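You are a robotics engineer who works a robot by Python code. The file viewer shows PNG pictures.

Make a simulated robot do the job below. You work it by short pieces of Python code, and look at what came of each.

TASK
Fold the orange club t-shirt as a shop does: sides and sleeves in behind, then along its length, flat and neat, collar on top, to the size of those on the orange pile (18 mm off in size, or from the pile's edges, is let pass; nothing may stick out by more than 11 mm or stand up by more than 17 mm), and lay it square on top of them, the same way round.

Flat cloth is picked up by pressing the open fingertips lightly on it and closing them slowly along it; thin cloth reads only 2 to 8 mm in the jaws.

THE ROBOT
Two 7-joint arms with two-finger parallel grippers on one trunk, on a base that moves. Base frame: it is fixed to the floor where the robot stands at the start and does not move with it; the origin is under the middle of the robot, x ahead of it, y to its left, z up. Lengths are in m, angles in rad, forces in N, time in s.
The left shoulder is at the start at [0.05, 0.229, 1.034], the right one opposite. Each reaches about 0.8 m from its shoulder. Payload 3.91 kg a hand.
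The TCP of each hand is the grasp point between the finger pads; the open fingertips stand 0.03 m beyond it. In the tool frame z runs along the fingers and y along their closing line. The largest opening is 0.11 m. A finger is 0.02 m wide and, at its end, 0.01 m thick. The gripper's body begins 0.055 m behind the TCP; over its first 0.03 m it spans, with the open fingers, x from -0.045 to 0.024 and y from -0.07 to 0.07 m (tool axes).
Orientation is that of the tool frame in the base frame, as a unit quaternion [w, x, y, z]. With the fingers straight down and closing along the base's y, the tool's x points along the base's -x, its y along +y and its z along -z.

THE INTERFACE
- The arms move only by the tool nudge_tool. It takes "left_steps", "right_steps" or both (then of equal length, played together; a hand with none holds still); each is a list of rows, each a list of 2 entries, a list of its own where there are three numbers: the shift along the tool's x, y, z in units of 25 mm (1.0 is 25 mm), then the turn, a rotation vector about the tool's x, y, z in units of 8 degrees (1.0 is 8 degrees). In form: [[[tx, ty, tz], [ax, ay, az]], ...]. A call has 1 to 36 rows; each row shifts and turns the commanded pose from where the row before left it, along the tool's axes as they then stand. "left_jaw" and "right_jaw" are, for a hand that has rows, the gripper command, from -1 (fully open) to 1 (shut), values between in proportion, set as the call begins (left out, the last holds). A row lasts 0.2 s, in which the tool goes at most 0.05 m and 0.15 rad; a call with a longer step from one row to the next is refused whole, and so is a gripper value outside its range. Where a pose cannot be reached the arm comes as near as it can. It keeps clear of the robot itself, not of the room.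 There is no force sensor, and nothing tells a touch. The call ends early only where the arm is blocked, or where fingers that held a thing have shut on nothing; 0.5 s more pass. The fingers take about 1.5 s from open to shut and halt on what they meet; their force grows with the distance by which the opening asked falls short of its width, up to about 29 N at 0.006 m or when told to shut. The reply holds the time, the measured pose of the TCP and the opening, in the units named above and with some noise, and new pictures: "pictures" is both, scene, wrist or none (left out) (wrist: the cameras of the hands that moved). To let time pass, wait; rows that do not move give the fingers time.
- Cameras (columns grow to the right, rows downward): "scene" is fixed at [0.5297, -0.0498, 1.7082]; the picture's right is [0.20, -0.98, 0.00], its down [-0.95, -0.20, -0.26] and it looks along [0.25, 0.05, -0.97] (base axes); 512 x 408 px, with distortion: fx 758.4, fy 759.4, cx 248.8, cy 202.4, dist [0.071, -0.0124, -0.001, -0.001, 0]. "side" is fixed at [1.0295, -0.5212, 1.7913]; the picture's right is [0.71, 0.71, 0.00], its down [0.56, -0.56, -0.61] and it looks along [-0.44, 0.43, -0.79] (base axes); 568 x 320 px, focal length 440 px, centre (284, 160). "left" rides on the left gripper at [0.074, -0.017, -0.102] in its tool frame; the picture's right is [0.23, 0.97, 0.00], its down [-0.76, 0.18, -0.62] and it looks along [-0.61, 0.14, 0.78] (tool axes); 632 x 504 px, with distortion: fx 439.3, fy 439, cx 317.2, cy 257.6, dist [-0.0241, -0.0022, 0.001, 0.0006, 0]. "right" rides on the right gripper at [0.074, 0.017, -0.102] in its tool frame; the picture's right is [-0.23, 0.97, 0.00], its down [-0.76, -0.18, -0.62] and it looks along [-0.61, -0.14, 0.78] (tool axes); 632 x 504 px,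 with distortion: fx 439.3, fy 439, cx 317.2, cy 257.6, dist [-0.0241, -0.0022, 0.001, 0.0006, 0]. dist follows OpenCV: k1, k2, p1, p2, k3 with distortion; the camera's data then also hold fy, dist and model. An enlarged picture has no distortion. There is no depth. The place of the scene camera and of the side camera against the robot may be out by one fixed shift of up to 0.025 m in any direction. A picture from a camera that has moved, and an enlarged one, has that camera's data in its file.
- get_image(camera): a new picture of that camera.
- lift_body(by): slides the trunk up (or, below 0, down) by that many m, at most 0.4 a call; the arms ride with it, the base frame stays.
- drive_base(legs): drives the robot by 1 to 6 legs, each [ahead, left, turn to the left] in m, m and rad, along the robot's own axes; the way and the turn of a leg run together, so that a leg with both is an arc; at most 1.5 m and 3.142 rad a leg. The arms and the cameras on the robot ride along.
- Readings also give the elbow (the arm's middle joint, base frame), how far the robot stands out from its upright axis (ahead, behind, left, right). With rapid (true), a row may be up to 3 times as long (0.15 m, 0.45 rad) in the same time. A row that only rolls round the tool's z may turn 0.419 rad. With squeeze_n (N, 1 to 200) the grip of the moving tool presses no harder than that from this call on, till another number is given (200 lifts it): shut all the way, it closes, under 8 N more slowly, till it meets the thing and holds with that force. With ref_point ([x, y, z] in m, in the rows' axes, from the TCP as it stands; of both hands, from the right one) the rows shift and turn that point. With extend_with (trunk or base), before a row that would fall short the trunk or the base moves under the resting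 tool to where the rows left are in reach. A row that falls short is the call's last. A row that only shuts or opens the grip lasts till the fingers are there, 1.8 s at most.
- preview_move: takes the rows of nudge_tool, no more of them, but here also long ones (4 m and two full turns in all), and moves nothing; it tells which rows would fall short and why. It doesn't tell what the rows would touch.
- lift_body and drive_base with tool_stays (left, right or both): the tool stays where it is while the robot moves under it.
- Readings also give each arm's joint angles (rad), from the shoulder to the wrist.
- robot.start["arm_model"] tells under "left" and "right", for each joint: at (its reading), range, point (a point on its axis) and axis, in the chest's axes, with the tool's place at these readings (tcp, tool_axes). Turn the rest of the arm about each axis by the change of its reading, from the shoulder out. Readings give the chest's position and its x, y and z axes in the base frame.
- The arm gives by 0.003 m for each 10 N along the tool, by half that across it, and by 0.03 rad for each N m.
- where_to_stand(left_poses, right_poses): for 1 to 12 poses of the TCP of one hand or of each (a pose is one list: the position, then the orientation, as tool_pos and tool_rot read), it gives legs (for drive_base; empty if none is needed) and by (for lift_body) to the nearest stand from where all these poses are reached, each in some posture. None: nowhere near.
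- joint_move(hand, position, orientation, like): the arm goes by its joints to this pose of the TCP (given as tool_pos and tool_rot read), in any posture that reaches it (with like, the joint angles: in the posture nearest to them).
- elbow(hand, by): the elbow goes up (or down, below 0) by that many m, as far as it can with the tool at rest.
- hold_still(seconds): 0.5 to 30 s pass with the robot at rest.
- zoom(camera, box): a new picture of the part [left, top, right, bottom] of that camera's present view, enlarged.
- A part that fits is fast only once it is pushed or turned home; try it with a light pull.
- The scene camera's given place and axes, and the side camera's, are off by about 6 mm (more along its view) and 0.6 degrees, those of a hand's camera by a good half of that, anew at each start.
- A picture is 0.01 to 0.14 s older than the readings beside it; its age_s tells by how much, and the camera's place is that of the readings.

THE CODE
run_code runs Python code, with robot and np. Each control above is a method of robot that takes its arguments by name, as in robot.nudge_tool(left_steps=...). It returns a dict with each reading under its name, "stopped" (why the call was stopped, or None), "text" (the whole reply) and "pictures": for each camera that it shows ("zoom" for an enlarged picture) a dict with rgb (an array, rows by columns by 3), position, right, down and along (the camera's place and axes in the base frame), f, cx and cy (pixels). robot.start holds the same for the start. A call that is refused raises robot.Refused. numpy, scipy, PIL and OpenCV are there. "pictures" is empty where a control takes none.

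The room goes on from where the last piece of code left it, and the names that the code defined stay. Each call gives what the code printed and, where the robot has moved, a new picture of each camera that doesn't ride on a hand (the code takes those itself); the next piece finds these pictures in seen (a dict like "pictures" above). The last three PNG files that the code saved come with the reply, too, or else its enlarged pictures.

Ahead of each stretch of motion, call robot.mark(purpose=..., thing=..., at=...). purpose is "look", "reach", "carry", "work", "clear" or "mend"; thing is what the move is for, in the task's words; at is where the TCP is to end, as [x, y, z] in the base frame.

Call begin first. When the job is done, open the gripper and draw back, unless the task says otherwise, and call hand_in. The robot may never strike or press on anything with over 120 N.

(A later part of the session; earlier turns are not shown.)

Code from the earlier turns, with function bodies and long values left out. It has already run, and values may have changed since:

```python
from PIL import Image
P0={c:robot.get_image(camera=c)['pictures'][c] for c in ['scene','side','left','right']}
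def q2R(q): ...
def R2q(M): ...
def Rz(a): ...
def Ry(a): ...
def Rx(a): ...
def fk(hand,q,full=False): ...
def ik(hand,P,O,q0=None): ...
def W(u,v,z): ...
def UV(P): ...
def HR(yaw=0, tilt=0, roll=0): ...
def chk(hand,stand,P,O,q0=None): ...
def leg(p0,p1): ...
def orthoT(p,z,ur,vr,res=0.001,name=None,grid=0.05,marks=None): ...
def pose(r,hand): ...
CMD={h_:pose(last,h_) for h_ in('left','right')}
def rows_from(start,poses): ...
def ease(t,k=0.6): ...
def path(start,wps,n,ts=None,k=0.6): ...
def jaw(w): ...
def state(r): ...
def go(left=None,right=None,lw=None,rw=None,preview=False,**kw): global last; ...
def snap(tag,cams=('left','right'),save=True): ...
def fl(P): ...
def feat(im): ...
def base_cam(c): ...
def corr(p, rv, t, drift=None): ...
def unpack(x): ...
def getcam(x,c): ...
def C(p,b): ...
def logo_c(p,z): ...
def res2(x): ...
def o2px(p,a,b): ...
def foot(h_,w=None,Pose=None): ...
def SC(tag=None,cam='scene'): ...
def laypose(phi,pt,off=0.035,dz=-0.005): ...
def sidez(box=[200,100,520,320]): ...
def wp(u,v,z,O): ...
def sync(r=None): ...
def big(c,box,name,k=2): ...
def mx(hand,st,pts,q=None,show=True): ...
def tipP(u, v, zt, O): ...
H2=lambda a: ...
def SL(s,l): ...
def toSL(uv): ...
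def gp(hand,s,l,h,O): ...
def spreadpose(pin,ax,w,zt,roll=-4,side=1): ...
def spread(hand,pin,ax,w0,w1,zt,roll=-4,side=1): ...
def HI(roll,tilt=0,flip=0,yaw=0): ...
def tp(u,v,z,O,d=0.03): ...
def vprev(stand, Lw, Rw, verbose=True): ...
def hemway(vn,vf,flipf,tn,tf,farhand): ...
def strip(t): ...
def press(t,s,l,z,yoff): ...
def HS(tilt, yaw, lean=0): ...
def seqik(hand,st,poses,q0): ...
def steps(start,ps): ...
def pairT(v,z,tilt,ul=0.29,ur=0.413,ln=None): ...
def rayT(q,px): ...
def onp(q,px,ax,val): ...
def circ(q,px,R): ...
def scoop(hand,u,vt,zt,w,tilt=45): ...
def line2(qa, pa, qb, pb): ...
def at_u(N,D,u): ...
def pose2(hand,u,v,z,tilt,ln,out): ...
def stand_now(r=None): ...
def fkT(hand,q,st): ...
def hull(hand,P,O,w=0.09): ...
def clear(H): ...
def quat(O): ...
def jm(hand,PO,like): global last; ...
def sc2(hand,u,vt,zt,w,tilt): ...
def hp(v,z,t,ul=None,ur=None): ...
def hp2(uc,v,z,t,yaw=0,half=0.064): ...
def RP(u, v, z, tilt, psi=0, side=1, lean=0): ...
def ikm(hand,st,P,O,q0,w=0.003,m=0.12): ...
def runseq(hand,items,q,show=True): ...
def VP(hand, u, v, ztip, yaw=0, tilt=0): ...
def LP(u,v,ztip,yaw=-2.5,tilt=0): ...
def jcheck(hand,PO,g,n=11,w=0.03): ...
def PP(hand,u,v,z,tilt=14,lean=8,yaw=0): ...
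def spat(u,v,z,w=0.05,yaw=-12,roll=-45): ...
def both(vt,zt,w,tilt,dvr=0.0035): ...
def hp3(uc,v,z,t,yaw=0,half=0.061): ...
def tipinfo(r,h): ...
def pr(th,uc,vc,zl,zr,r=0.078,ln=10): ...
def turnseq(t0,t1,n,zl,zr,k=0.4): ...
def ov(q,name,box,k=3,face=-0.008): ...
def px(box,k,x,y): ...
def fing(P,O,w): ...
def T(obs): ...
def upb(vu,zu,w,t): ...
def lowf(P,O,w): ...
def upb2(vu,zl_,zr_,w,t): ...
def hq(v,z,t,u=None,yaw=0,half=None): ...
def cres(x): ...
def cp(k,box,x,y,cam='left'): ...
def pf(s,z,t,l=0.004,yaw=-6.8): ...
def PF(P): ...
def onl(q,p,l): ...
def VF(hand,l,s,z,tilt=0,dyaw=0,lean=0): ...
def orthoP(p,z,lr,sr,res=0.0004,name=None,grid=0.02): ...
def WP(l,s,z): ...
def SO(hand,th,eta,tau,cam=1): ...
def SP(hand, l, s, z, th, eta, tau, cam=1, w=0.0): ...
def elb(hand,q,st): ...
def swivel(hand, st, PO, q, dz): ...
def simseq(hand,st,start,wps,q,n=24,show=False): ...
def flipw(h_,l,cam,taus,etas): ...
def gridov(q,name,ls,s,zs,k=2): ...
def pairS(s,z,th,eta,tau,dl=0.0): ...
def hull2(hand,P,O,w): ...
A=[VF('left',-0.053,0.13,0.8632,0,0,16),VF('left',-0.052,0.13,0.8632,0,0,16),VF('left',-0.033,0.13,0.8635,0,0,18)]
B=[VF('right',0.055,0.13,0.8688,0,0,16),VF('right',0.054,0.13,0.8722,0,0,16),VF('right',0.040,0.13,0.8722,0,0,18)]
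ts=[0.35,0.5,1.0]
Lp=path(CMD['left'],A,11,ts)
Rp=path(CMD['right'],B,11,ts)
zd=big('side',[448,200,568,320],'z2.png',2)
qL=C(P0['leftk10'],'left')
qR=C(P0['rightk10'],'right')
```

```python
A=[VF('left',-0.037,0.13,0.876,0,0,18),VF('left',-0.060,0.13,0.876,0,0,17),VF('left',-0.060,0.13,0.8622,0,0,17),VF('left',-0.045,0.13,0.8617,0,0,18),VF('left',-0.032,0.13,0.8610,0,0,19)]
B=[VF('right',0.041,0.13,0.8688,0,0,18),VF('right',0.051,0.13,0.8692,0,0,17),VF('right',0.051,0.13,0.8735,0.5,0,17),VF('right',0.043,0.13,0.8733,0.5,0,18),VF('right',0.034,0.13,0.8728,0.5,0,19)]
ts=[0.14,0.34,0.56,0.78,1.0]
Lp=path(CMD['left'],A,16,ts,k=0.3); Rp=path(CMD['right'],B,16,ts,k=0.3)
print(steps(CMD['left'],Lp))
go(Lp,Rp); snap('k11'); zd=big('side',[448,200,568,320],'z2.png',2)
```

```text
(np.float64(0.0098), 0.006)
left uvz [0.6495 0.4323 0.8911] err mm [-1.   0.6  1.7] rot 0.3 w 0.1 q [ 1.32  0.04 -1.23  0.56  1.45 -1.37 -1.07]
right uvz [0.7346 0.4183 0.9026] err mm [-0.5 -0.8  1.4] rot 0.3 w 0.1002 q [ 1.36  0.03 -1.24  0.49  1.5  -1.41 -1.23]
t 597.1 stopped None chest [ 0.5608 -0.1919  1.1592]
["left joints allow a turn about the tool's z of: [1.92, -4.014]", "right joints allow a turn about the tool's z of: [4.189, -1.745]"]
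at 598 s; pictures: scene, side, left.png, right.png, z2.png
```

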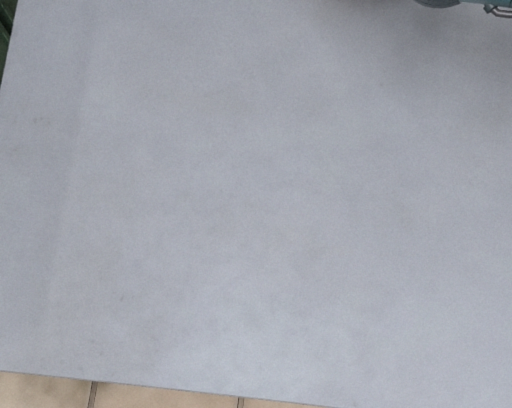

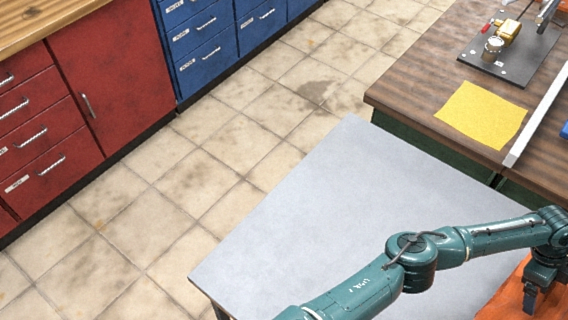

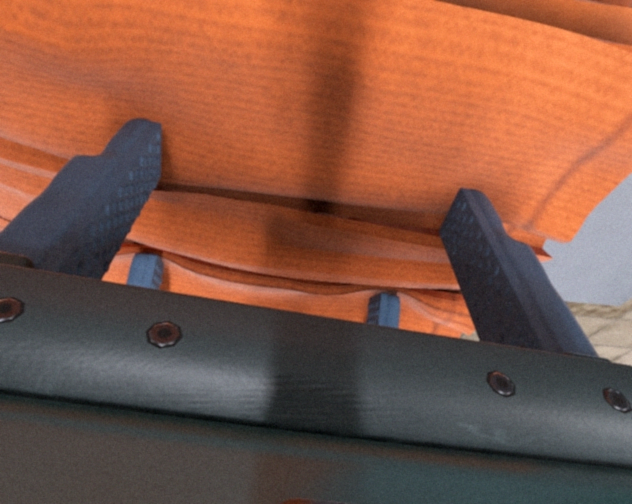

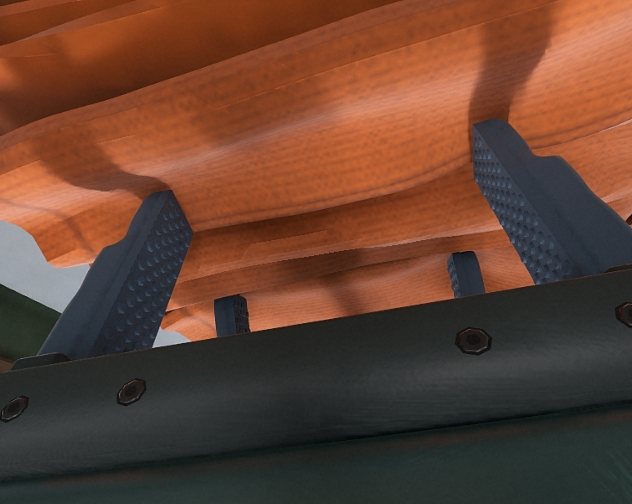

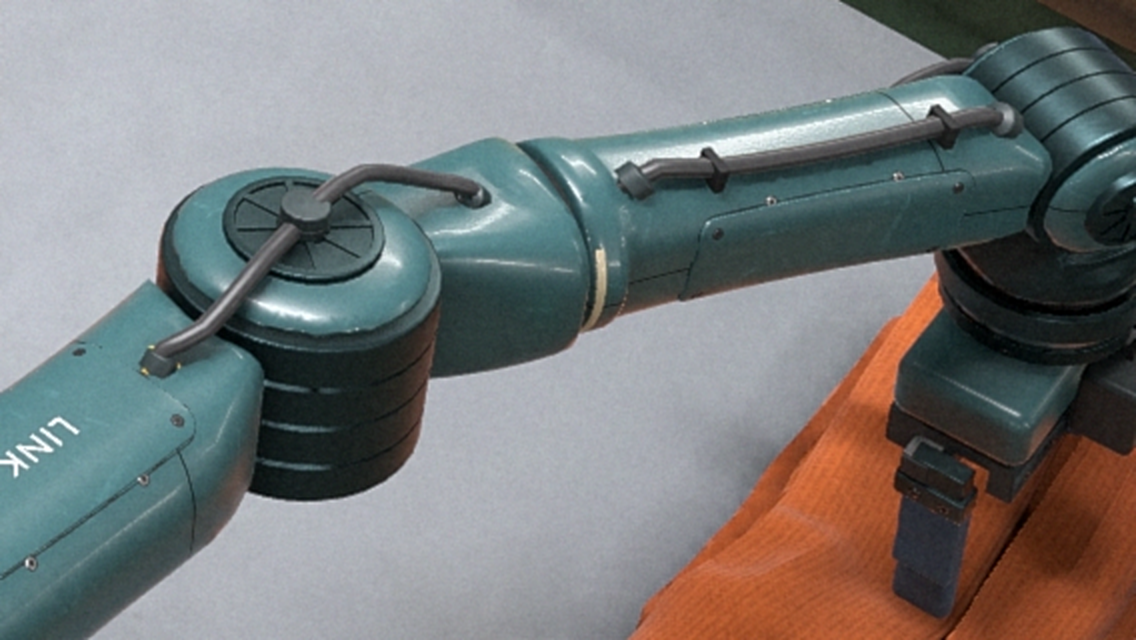

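```python
A=[VF('left',-0.043,0.13,0.8612,0,0,18),VF('left',-0.044,0.13,0.880,0,0,17),VF('left',-0.075,0.11,0.935,0,0,8),VF('left',-0.100,0.085,0.975,0,0,0)]
B=[VF('right',0.034,0.13,0.8728,0.5,0,19),VF('right',0.034,0.13,0.888,0,0,18),VF('right',0.065,0.11,0.935,0,0,8),VF('right',0.092,0.085,0.975,0,0,0)]
ts=[0.25,0.42,0.72,1.0]
Lp=path(CMD['left'],A,13,ts); Rp=path(CMD['right'],B,13,ts)
print(steps(CMD['left'],Lp))
go(Lp,Rp); snap('k12')
qL=C(P0['leftk12'],'left'); qR=C(P0['rightk12'],'right')
def both_o(z,sr,nm,res=0.0005):
    a=orthoP(qL,z,(-0.16,0.10),sr,res); b=orthoP(qR,z,(-0.10,0.16),sr,res)
    c=Image.new('RGB',(a.width+b.width,a.height)); c.paste(a,(0,0)); c.paste(b,(a.width,0)); c.save(nm)
both_o(0.866,(-0.08,0.27),'b.png')
```

```text
(np.float64(0.025), 0.054)
left uvz [0.5861 0.3952 1.0042] err mm [-0.2 -0.3 -0.8] rot 0.1 w 0.1 q [ 1.52  0.25 -1.34  1.04  1.42 -1.73 -0.74]
right uvz [0.7753 0.3679 1.0056] err mm [-1.   0.1  0.6] rot 0.1 w 0.1002 q [ 1.53  0.24 -1.35  0.98  1.42 -1.72 -0.9 ]
t 601.3 stopped None chest [ 0.5612 -0.1915  1.1598]
["left joints allow a turn about the tool's z of: [2.269, -3.665]", "right joints allow a turn about the tool's z of: [3.84, -2.094]"]
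at 601 s; pictures: scene, side, left.png, right.png, b.png
```

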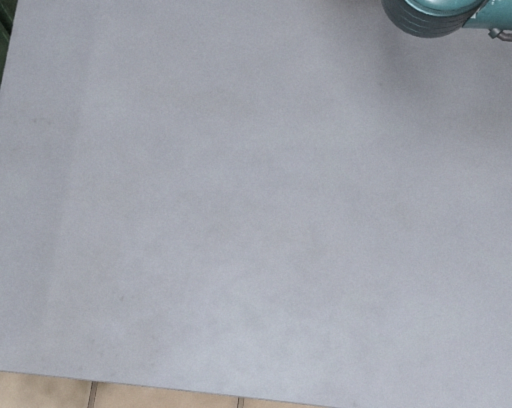

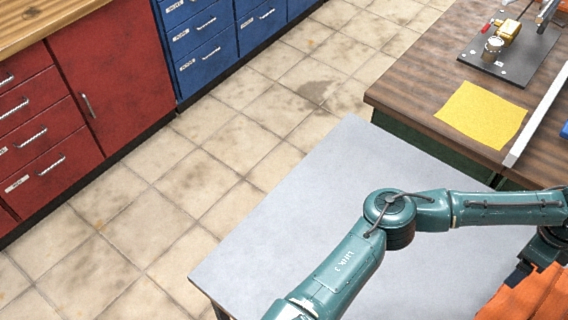

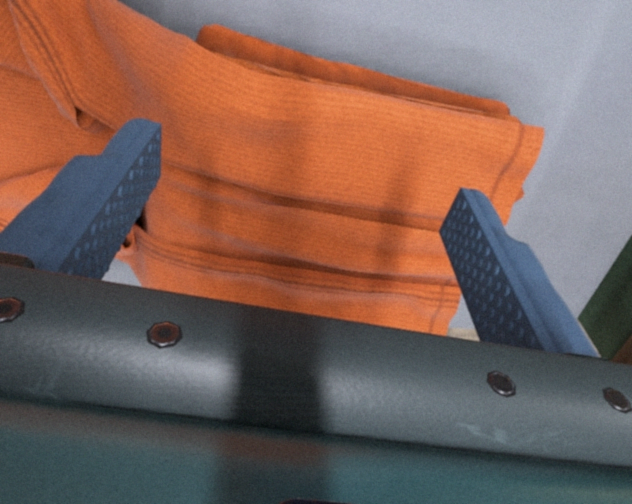

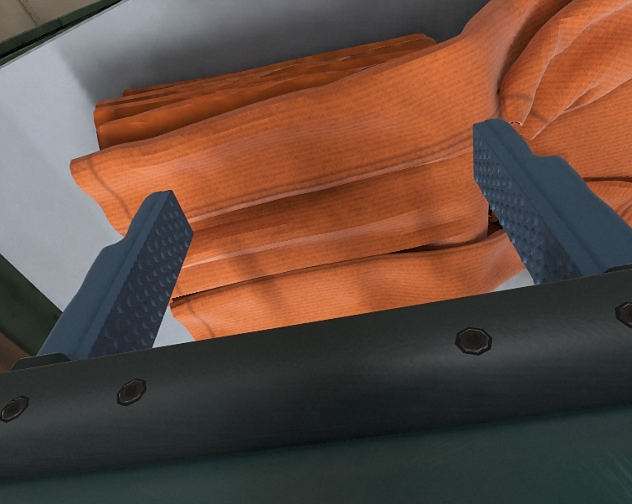

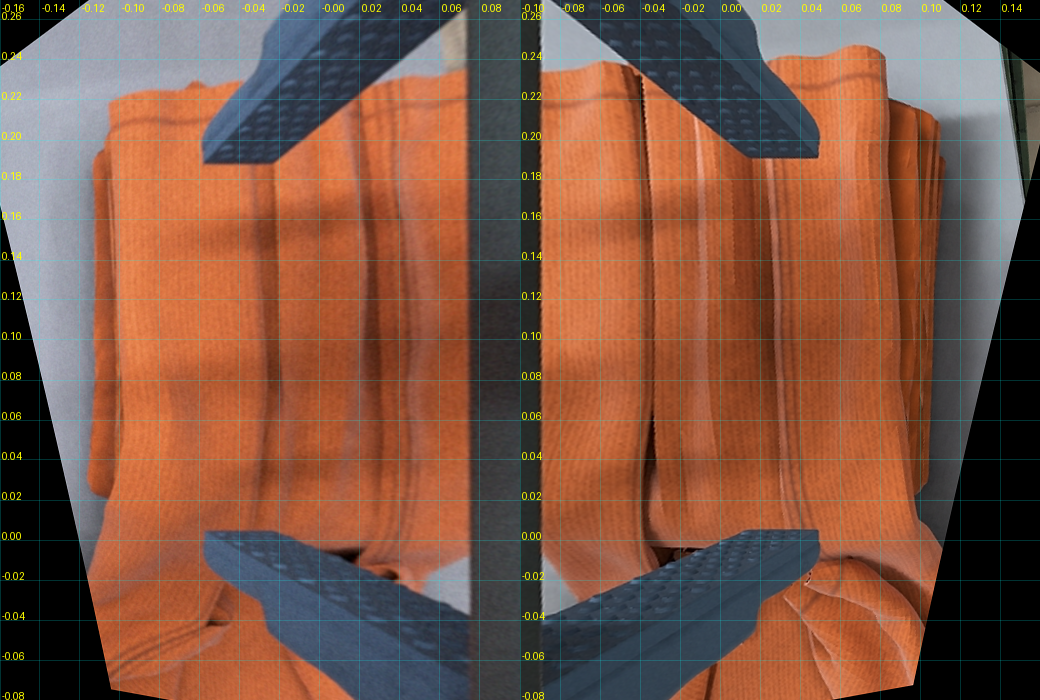

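```python
snap('m0')
qL=C(P0['leftm0'],'left') if False else None
import inspect
q=big('side',[400,150,568,320],'side.png',1)
print(P0['leftm0'].keys())
```

```text
dict_keys(['position', 'right', 'down', 'along', 'f', 'cx', 'cy', 'fy', 'dist', 'model', 'age_s', 'rgb'])
at 601 s; pictures: left.png, right.png, side.png
```

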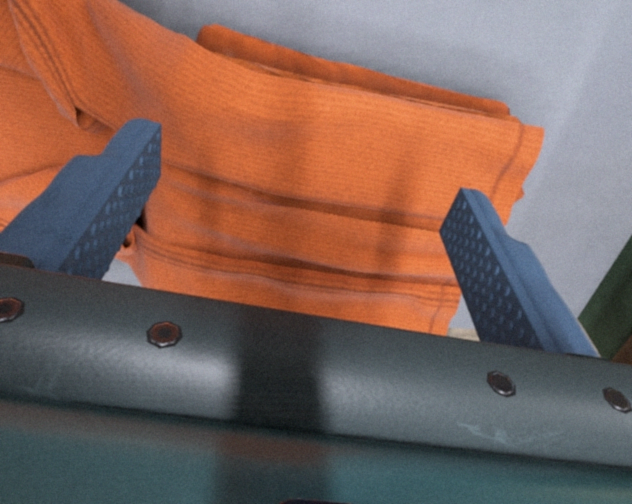

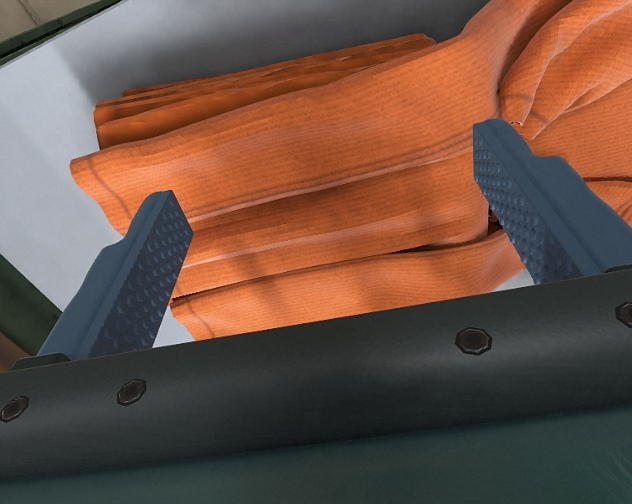

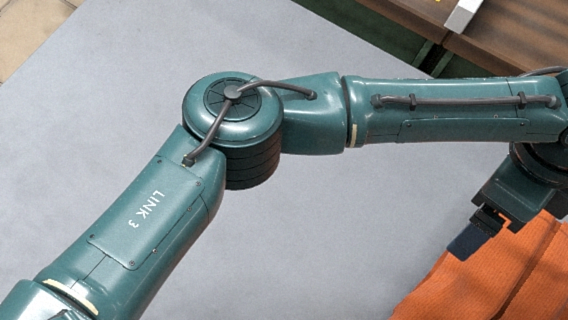

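```python
print([k for k in P0.keys() if 'k' in k][-40:])
Image.fromarray(P0['leftk5']['rgb']).resize((1264,1008),Image.LANCZOS).save('a.png')
Image.fromarray(P0['rightk5']['rgb']).resize((1264,1008),Image.LANCZOS).save('b.png')
for h in('left','right'):
    print(PF(UV(P0[h+'k5']['position'])))
```

```text
['leftk0', 'rightk0', 'leftk1', 'rightk1', 'leftk2', 'rightk2', 'leftk3', 'rightk3', 'leftk4', 'rightk4', 'leftk5', 'rightk5', 'leftk6', 'rightk6', 'leftk7', 'rightk7', 'leftk8', 'rightk8', 'leftk9', 'rightk9', 'leftk10', 'rightk10', 'leftk11', 'rightk11', 'leftk12', 'rightk12']
[-0.17797824 -0.07152005  1.1075    ]
[ 0.16959579 -0.07167447  1.1081    ]
at 601 s; pictures: a.png, b.png
```

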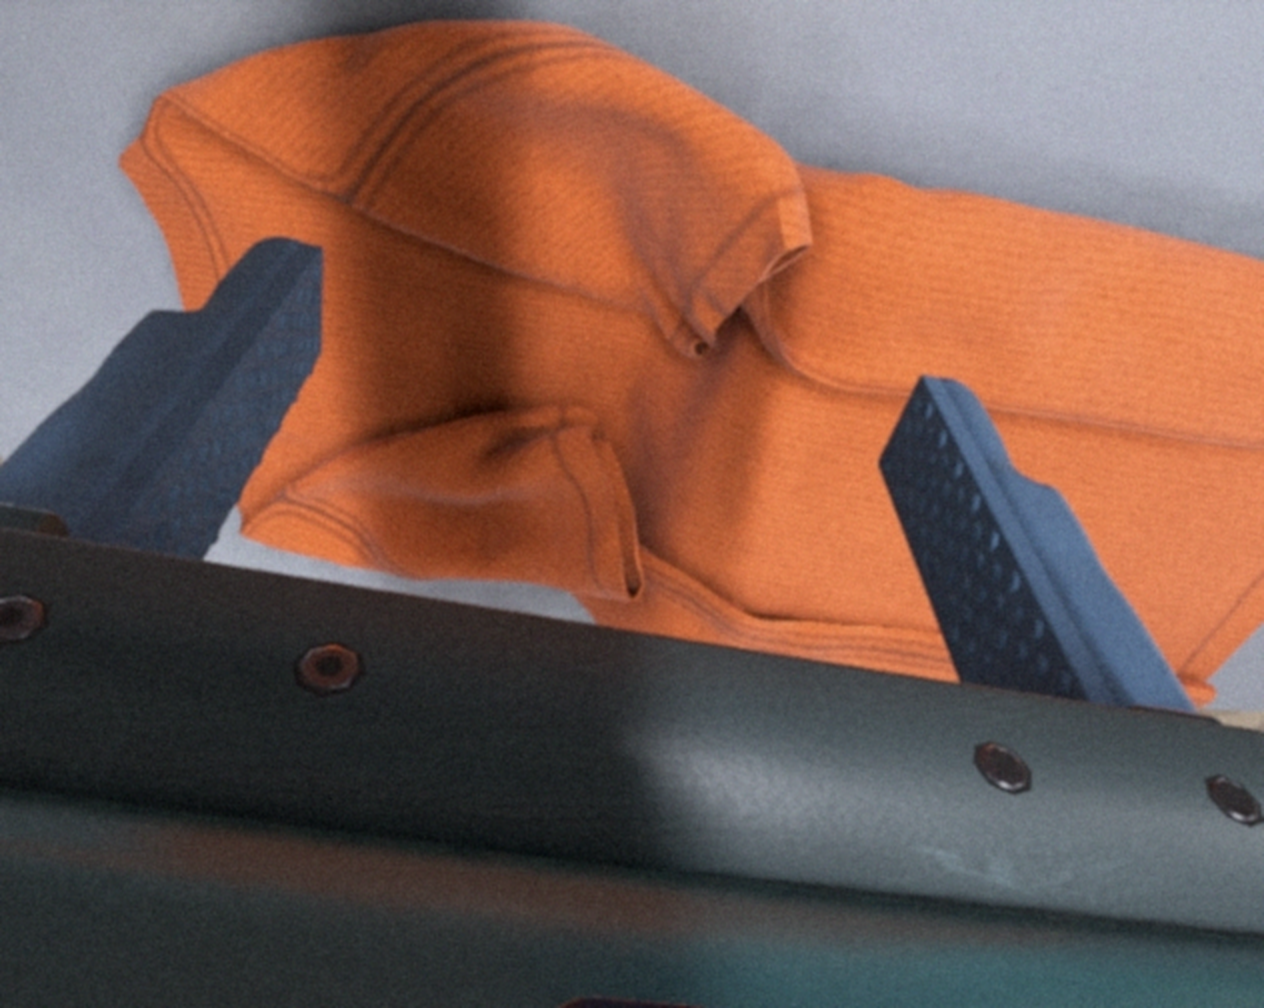

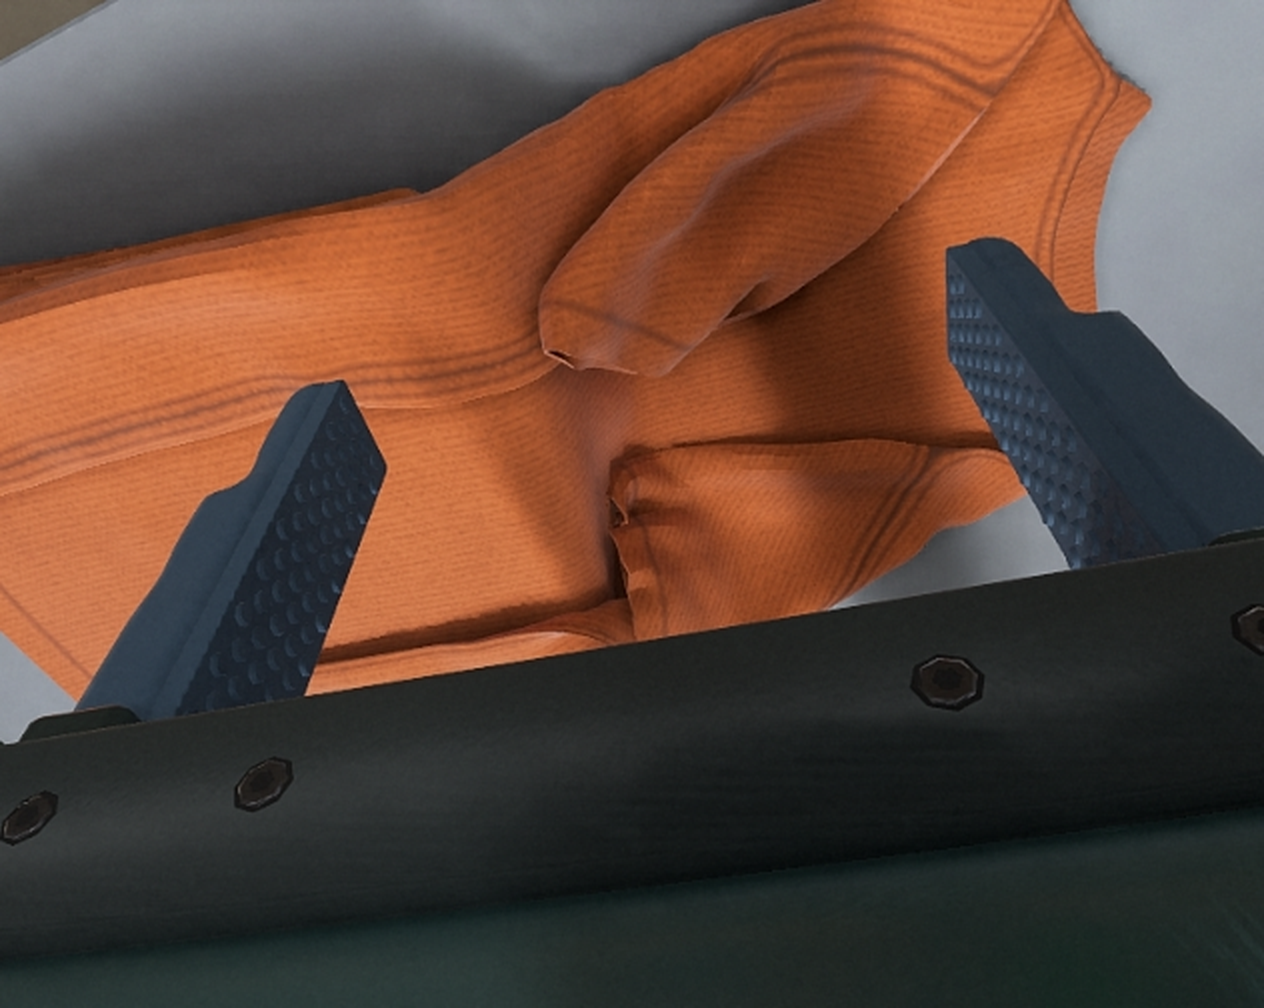

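```python
robot.mark(purpose='mend',thing='sleeves of the orange t-shirt',at=list(VF('left',-0.095,-0.07,0.955)[0]))
L=path(CMD['left'],[VF('left',-0.095,-0.07,0.955)],7); R=path(CMD['right'],[VF('right',0.092,-0.07,0.955)],7)
print(steps(CMD['left'],L),steps(CMD['right'],R))
r=go(L,R)
snap('m1')
qL=C(P0['leftm1'],'left'); qR=C(P0['rightm1'],'right')
Image.fromarray(P0['leftm1']['rgb']).resize((1264,1008),Image.LANCZOS).save('a.png')
Image.fromarray(P0['rightm1']['rgb']).resize((1264,1008),Image.LANCZOS).save('b.png')
both_o(0.82,(-0.24,0.10),'c.png')
```

```text
(np.float64(0.0298), 0.0) (np.float64(0.0298), 0.0)
left uvz [0.5681 0.2409 0.9843] err mm [-0.8 -0.6 -0.7] rot 0.5 w 0.1 q [ 1.43  0.5  -1.35  1.83  1.48 -1.74 -0.2 ]
right uvz [0.754  0.2132 0.9865] err mm [ 0.  -1.2  1.5] rot 0.1 w 0.1002 q [ 1.4   0.57 -1.31  1.83  1.48 -1.77 -0.39]
t 603.2 stopped None chest [ 0.5612 -0.1915  1.1591]
["left joints allow a turn about the tool's z of: [2.793, -3.142]", "right joints allow a turn about the tool's z of: [3.316, -2.618]"]
at 603 s; pictures: scene, side, a.png, b.png, c.png
```

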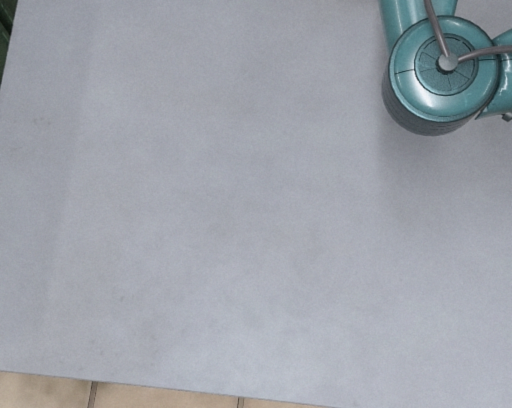

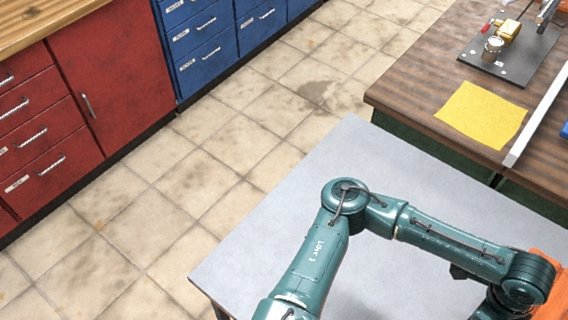

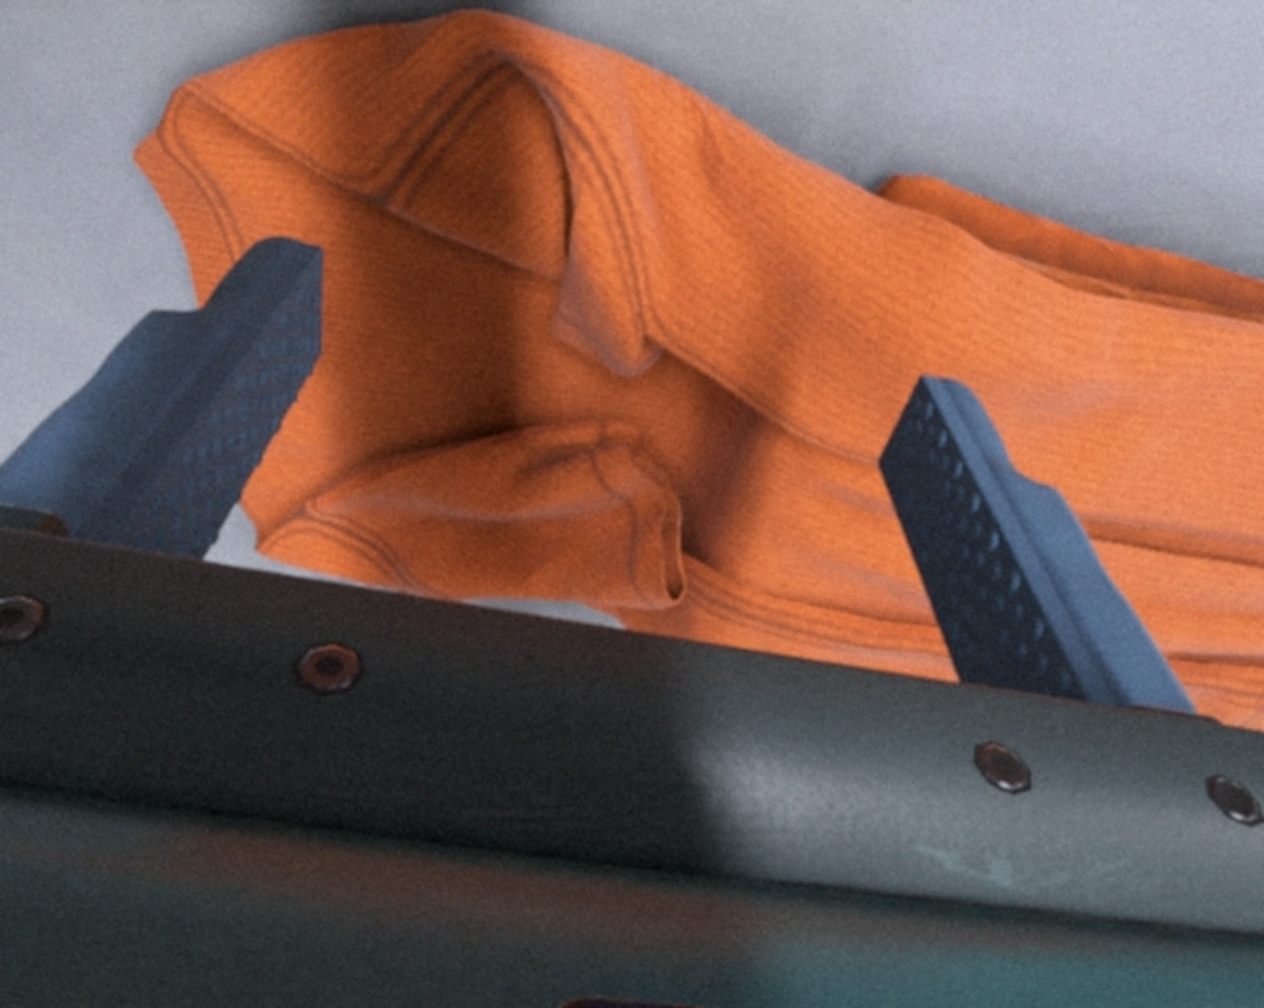

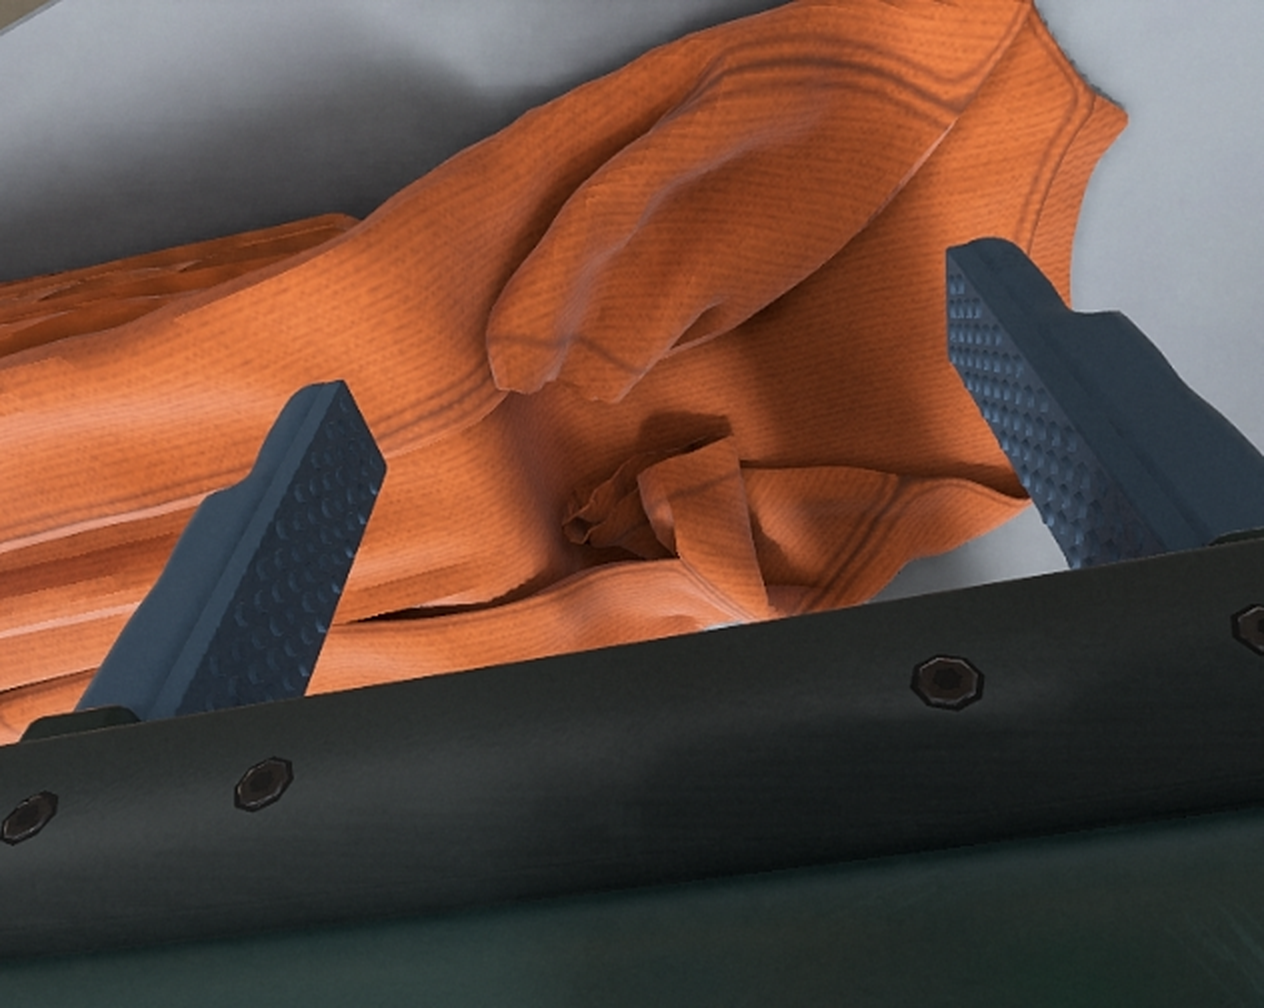

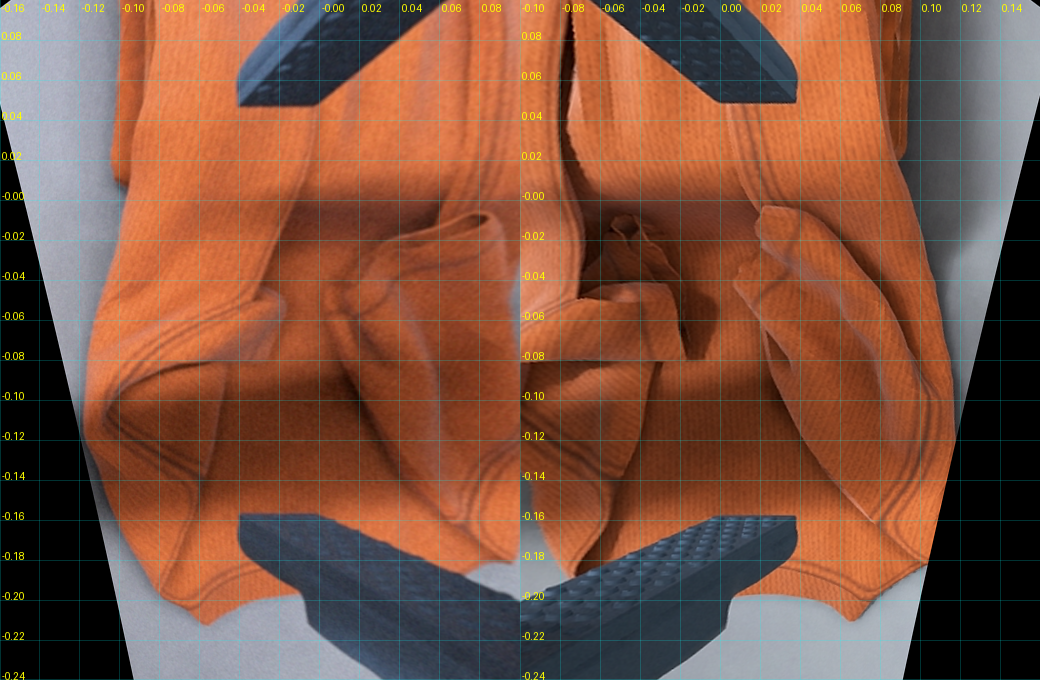

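```python
def zz(c,box,name,k=1.6,gam=0.75):
    p=robot.zoom(camera=c,box=box)['pictures']['zoom']; a=(255*(p['rgb']/255.)**gam).astype('u1')
    im=Image.fromarray(a); im=im.resize((int(im.width*k),int(im.height*k)),Image.LANCZOS); im.save(name); print(name,im.size); return C(p,c)
zl=zz('left',[180,0,420,320],'a.png',2)
zr=zz('right',[220,120,460,320],'b.png',2)
```

```text
a.png (1264, 1008)
b.png (1264, 1008)
at 603 s; pictures: a.png, b.png
```

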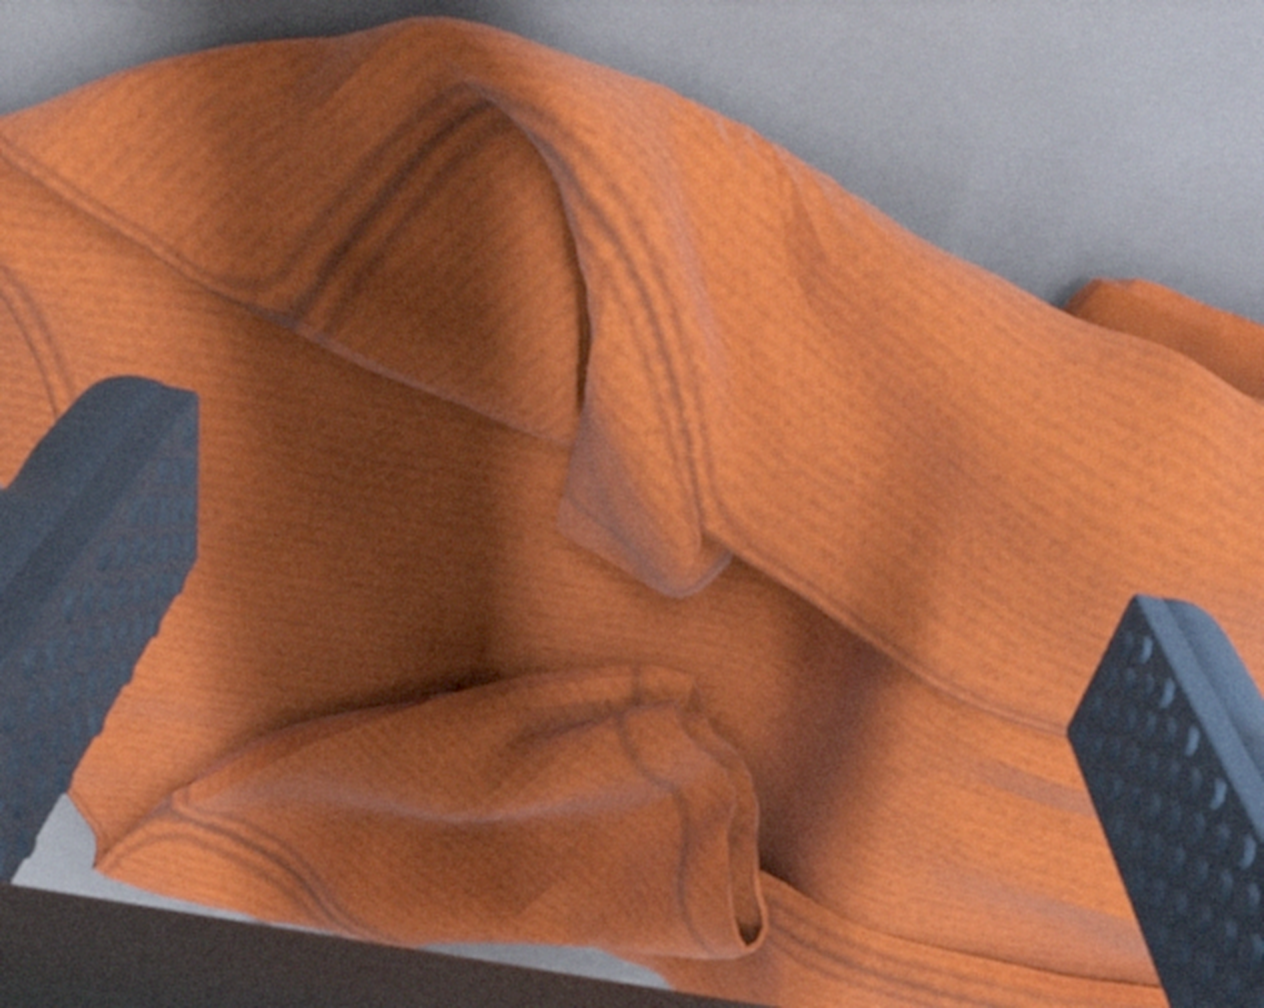

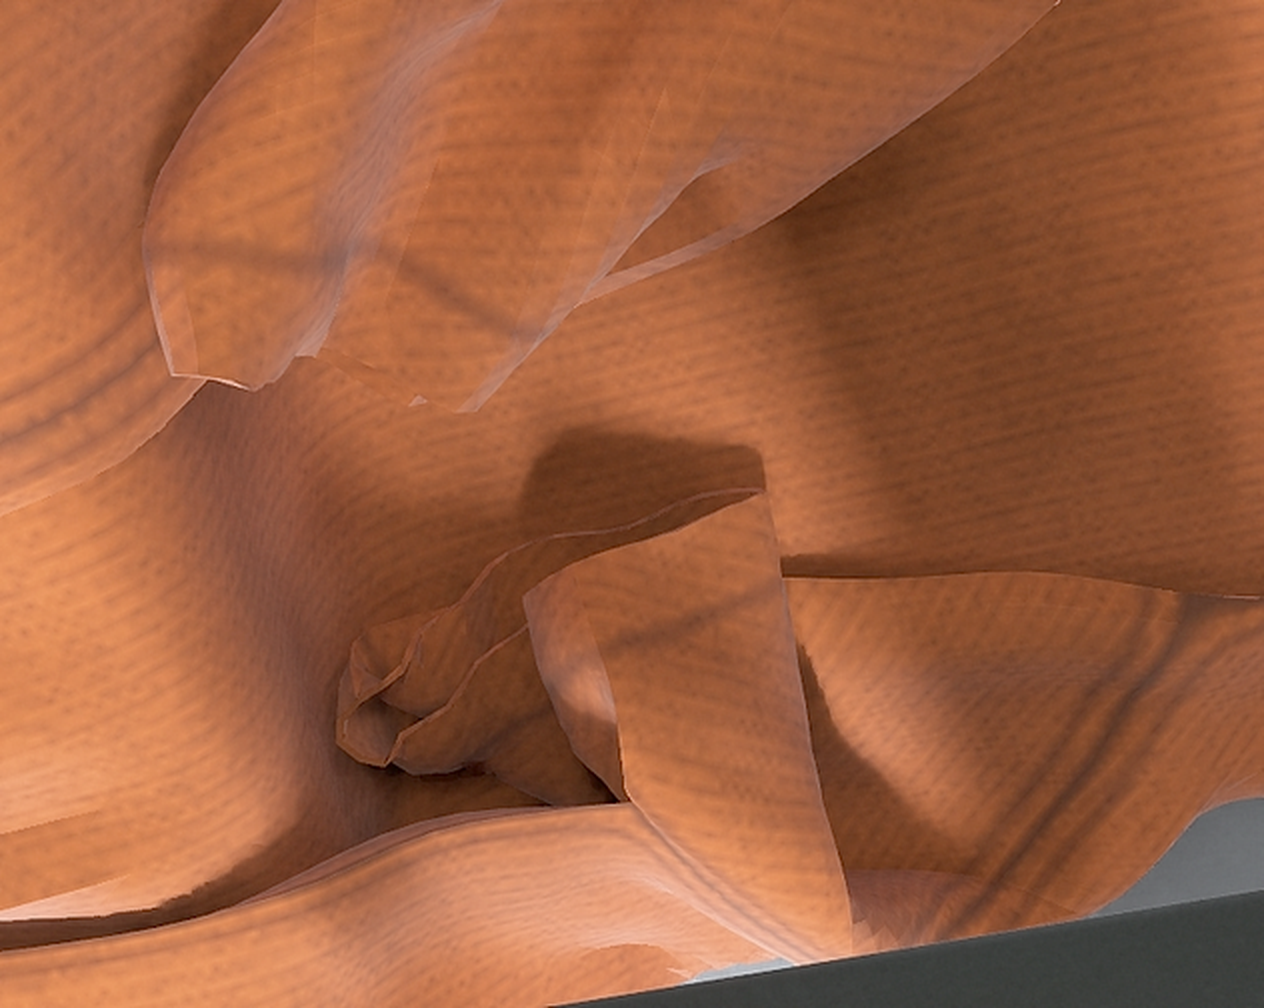

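```python
def TP(obs):
    X,e=T(obs); return PF(X).round(4),np.round(e,1)
h2=lambda x,y:(x/2,y/2)
for nm,a,b in [('L armpit',(703,533),(632,803)),('L under corner',(680,597),(528,597)),('L Z corner',(562,520),(765,490)),('L armhole top',(290,320),(1185,597)),
 ('R cuff low',(750,950),(172,375)),('R cuff low b',(750,950),(250,390)),('R cuff top',(692,675),(477,410)),('R stitch top',(637,668),(545,335))]:
    print(nm,TP([(zl,h2(*a)),(zr,h2(*b))]))
for nm,a,b in [('R armhole top',(308,513),(955,122)),('R shoulder',(258,552),(1028,2)),('L shoulder',(187,85),(1025,497)),('R collar tip',(None,None),(1128,122))]:
    if a[0] is None: print(nm,PF(onp(qR,h2(*b),2,0.803)).round(4)); continue
    print(nm,TP([(qL,h2(*a)),(qR,h2(*b))]))
for z in(0.803,0.81,0.82): print('L cuff top',PF(onp(zr,h2(345,735),2,z)).round(4))
print('L collar tip',PF(onp(qL,h2(134,157),2,0.803)).round(4))
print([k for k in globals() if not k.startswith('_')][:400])
```

```text
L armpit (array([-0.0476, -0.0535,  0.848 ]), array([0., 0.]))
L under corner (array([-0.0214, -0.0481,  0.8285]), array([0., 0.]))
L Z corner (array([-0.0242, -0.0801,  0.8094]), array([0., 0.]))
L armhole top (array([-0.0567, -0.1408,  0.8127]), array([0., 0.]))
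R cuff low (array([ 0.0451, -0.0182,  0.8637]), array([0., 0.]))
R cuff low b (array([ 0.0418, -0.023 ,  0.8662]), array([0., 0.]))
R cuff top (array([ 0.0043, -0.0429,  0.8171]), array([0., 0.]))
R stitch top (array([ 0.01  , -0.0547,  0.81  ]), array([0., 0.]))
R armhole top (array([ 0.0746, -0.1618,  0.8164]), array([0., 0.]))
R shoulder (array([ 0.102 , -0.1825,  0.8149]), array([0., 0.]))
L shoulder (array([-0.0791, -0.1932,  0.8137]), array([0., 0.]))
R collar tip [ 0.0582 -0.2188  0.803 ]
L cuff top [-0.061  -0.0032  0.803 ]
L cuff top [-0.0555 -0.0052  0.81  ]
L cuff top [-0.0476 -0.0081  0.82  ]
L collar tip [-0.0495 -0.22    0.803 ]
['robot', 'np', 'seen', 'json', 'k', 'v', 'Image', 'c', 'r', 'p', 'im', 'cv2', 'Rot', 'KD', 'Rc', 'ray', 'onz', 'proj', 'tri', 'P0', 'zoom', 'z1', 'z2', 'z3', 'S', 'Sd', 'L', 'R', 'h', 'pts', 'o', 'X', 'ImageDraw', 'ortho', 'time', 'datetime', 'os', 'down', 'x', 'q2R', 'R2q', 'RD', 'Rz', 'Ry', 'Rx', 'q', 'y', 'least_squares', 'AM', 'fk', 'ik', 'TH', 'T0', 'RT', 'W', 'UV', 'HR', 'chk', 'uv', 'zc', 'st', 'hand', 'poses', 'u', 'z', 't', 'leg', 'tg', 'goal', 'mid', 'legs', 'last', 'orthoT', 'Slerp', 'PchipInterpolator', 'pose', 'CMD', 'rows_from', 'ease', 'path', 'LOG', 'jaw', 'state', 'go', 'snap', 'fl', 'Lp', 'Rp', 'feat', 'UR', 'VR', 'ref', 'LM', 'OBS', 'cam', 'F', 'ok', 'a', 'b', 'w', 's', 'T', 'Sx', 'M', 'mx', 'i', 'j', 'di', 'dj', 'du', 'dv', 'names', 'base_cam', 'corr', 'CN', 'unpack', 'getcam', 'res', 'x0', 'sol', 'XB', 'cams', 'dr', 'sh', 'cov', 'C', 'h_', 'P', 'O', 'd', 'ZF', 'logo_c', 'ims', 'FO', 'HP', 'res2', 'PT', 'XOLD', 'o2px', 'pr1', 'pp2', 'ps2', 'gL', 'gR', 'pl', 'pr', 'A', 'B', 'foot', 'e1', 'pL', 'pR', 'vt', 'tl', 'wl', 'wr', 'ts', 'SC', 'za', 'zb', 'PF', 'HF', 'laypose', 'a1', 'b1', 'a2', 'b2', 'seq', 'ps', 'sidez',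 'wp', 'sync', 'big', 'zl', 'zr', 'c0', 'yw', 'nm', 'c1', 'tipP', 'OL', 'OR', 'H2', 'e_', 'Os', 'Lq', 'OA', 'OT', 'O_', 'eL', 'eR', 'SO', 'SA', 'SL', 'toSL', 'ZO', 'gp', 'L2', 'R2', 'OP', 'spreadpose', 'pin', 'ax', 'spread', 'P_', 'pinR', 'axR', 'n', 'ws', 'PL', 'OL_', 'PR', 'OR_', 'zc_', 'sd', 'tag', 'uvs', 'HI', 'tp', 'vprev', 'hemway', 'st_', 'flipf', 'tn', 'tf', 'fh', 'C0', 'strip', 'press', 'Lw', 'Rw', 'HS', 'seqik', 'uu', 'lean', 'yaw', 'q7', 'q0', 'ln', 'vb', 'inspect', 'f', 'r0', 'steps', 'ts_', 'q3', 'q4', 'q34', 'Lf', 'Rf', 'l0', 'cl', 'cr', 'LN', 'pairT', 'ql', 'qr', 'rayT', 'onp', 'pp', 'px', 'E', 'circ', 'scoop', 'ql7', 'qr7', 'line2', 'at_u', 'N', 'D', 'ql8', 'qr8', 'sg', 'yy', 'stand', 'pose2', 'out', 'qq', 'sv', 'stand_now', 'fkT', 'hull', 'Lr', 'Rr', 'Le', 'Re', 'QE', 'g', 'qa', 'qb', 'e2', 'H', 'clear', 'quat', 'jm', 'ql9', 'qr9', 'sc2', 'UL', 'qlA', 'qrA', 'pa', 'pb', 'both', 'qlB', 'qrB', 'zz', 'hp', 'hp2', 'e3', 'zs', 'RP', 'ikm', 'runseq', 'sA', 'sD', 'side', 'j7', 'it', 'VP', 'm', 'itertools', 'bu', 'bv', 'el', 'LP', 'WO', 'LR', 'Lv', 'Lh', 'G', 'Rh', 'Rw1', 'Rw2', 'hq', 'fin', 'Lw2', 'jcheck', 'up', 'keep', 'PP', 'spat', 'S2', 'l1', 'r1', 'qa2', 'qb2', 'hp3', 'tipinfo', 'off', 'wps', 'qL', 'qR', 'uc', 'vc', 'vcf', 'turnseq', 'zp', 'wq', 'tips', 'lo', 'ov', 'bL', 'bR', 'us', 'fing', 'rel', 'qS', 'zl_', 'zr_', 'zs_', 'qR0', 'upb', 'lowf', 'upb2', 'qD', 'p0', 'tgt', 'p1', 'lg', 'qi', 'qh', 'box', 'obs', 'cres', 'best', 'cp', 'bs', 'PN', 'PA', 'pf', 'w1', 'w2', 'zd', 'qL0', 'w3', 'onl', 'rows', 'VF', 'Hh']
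at 603 s; pictures: none, as the robot has not moved
```

```python
q=C(robot.start['pictures']['scene'],'scene')
Image.fromarray(q['rgb']).resize((1280,1020),Image.LANCZOS).save('a.png')
```

```text
at 603 s; pictures: a.png
```

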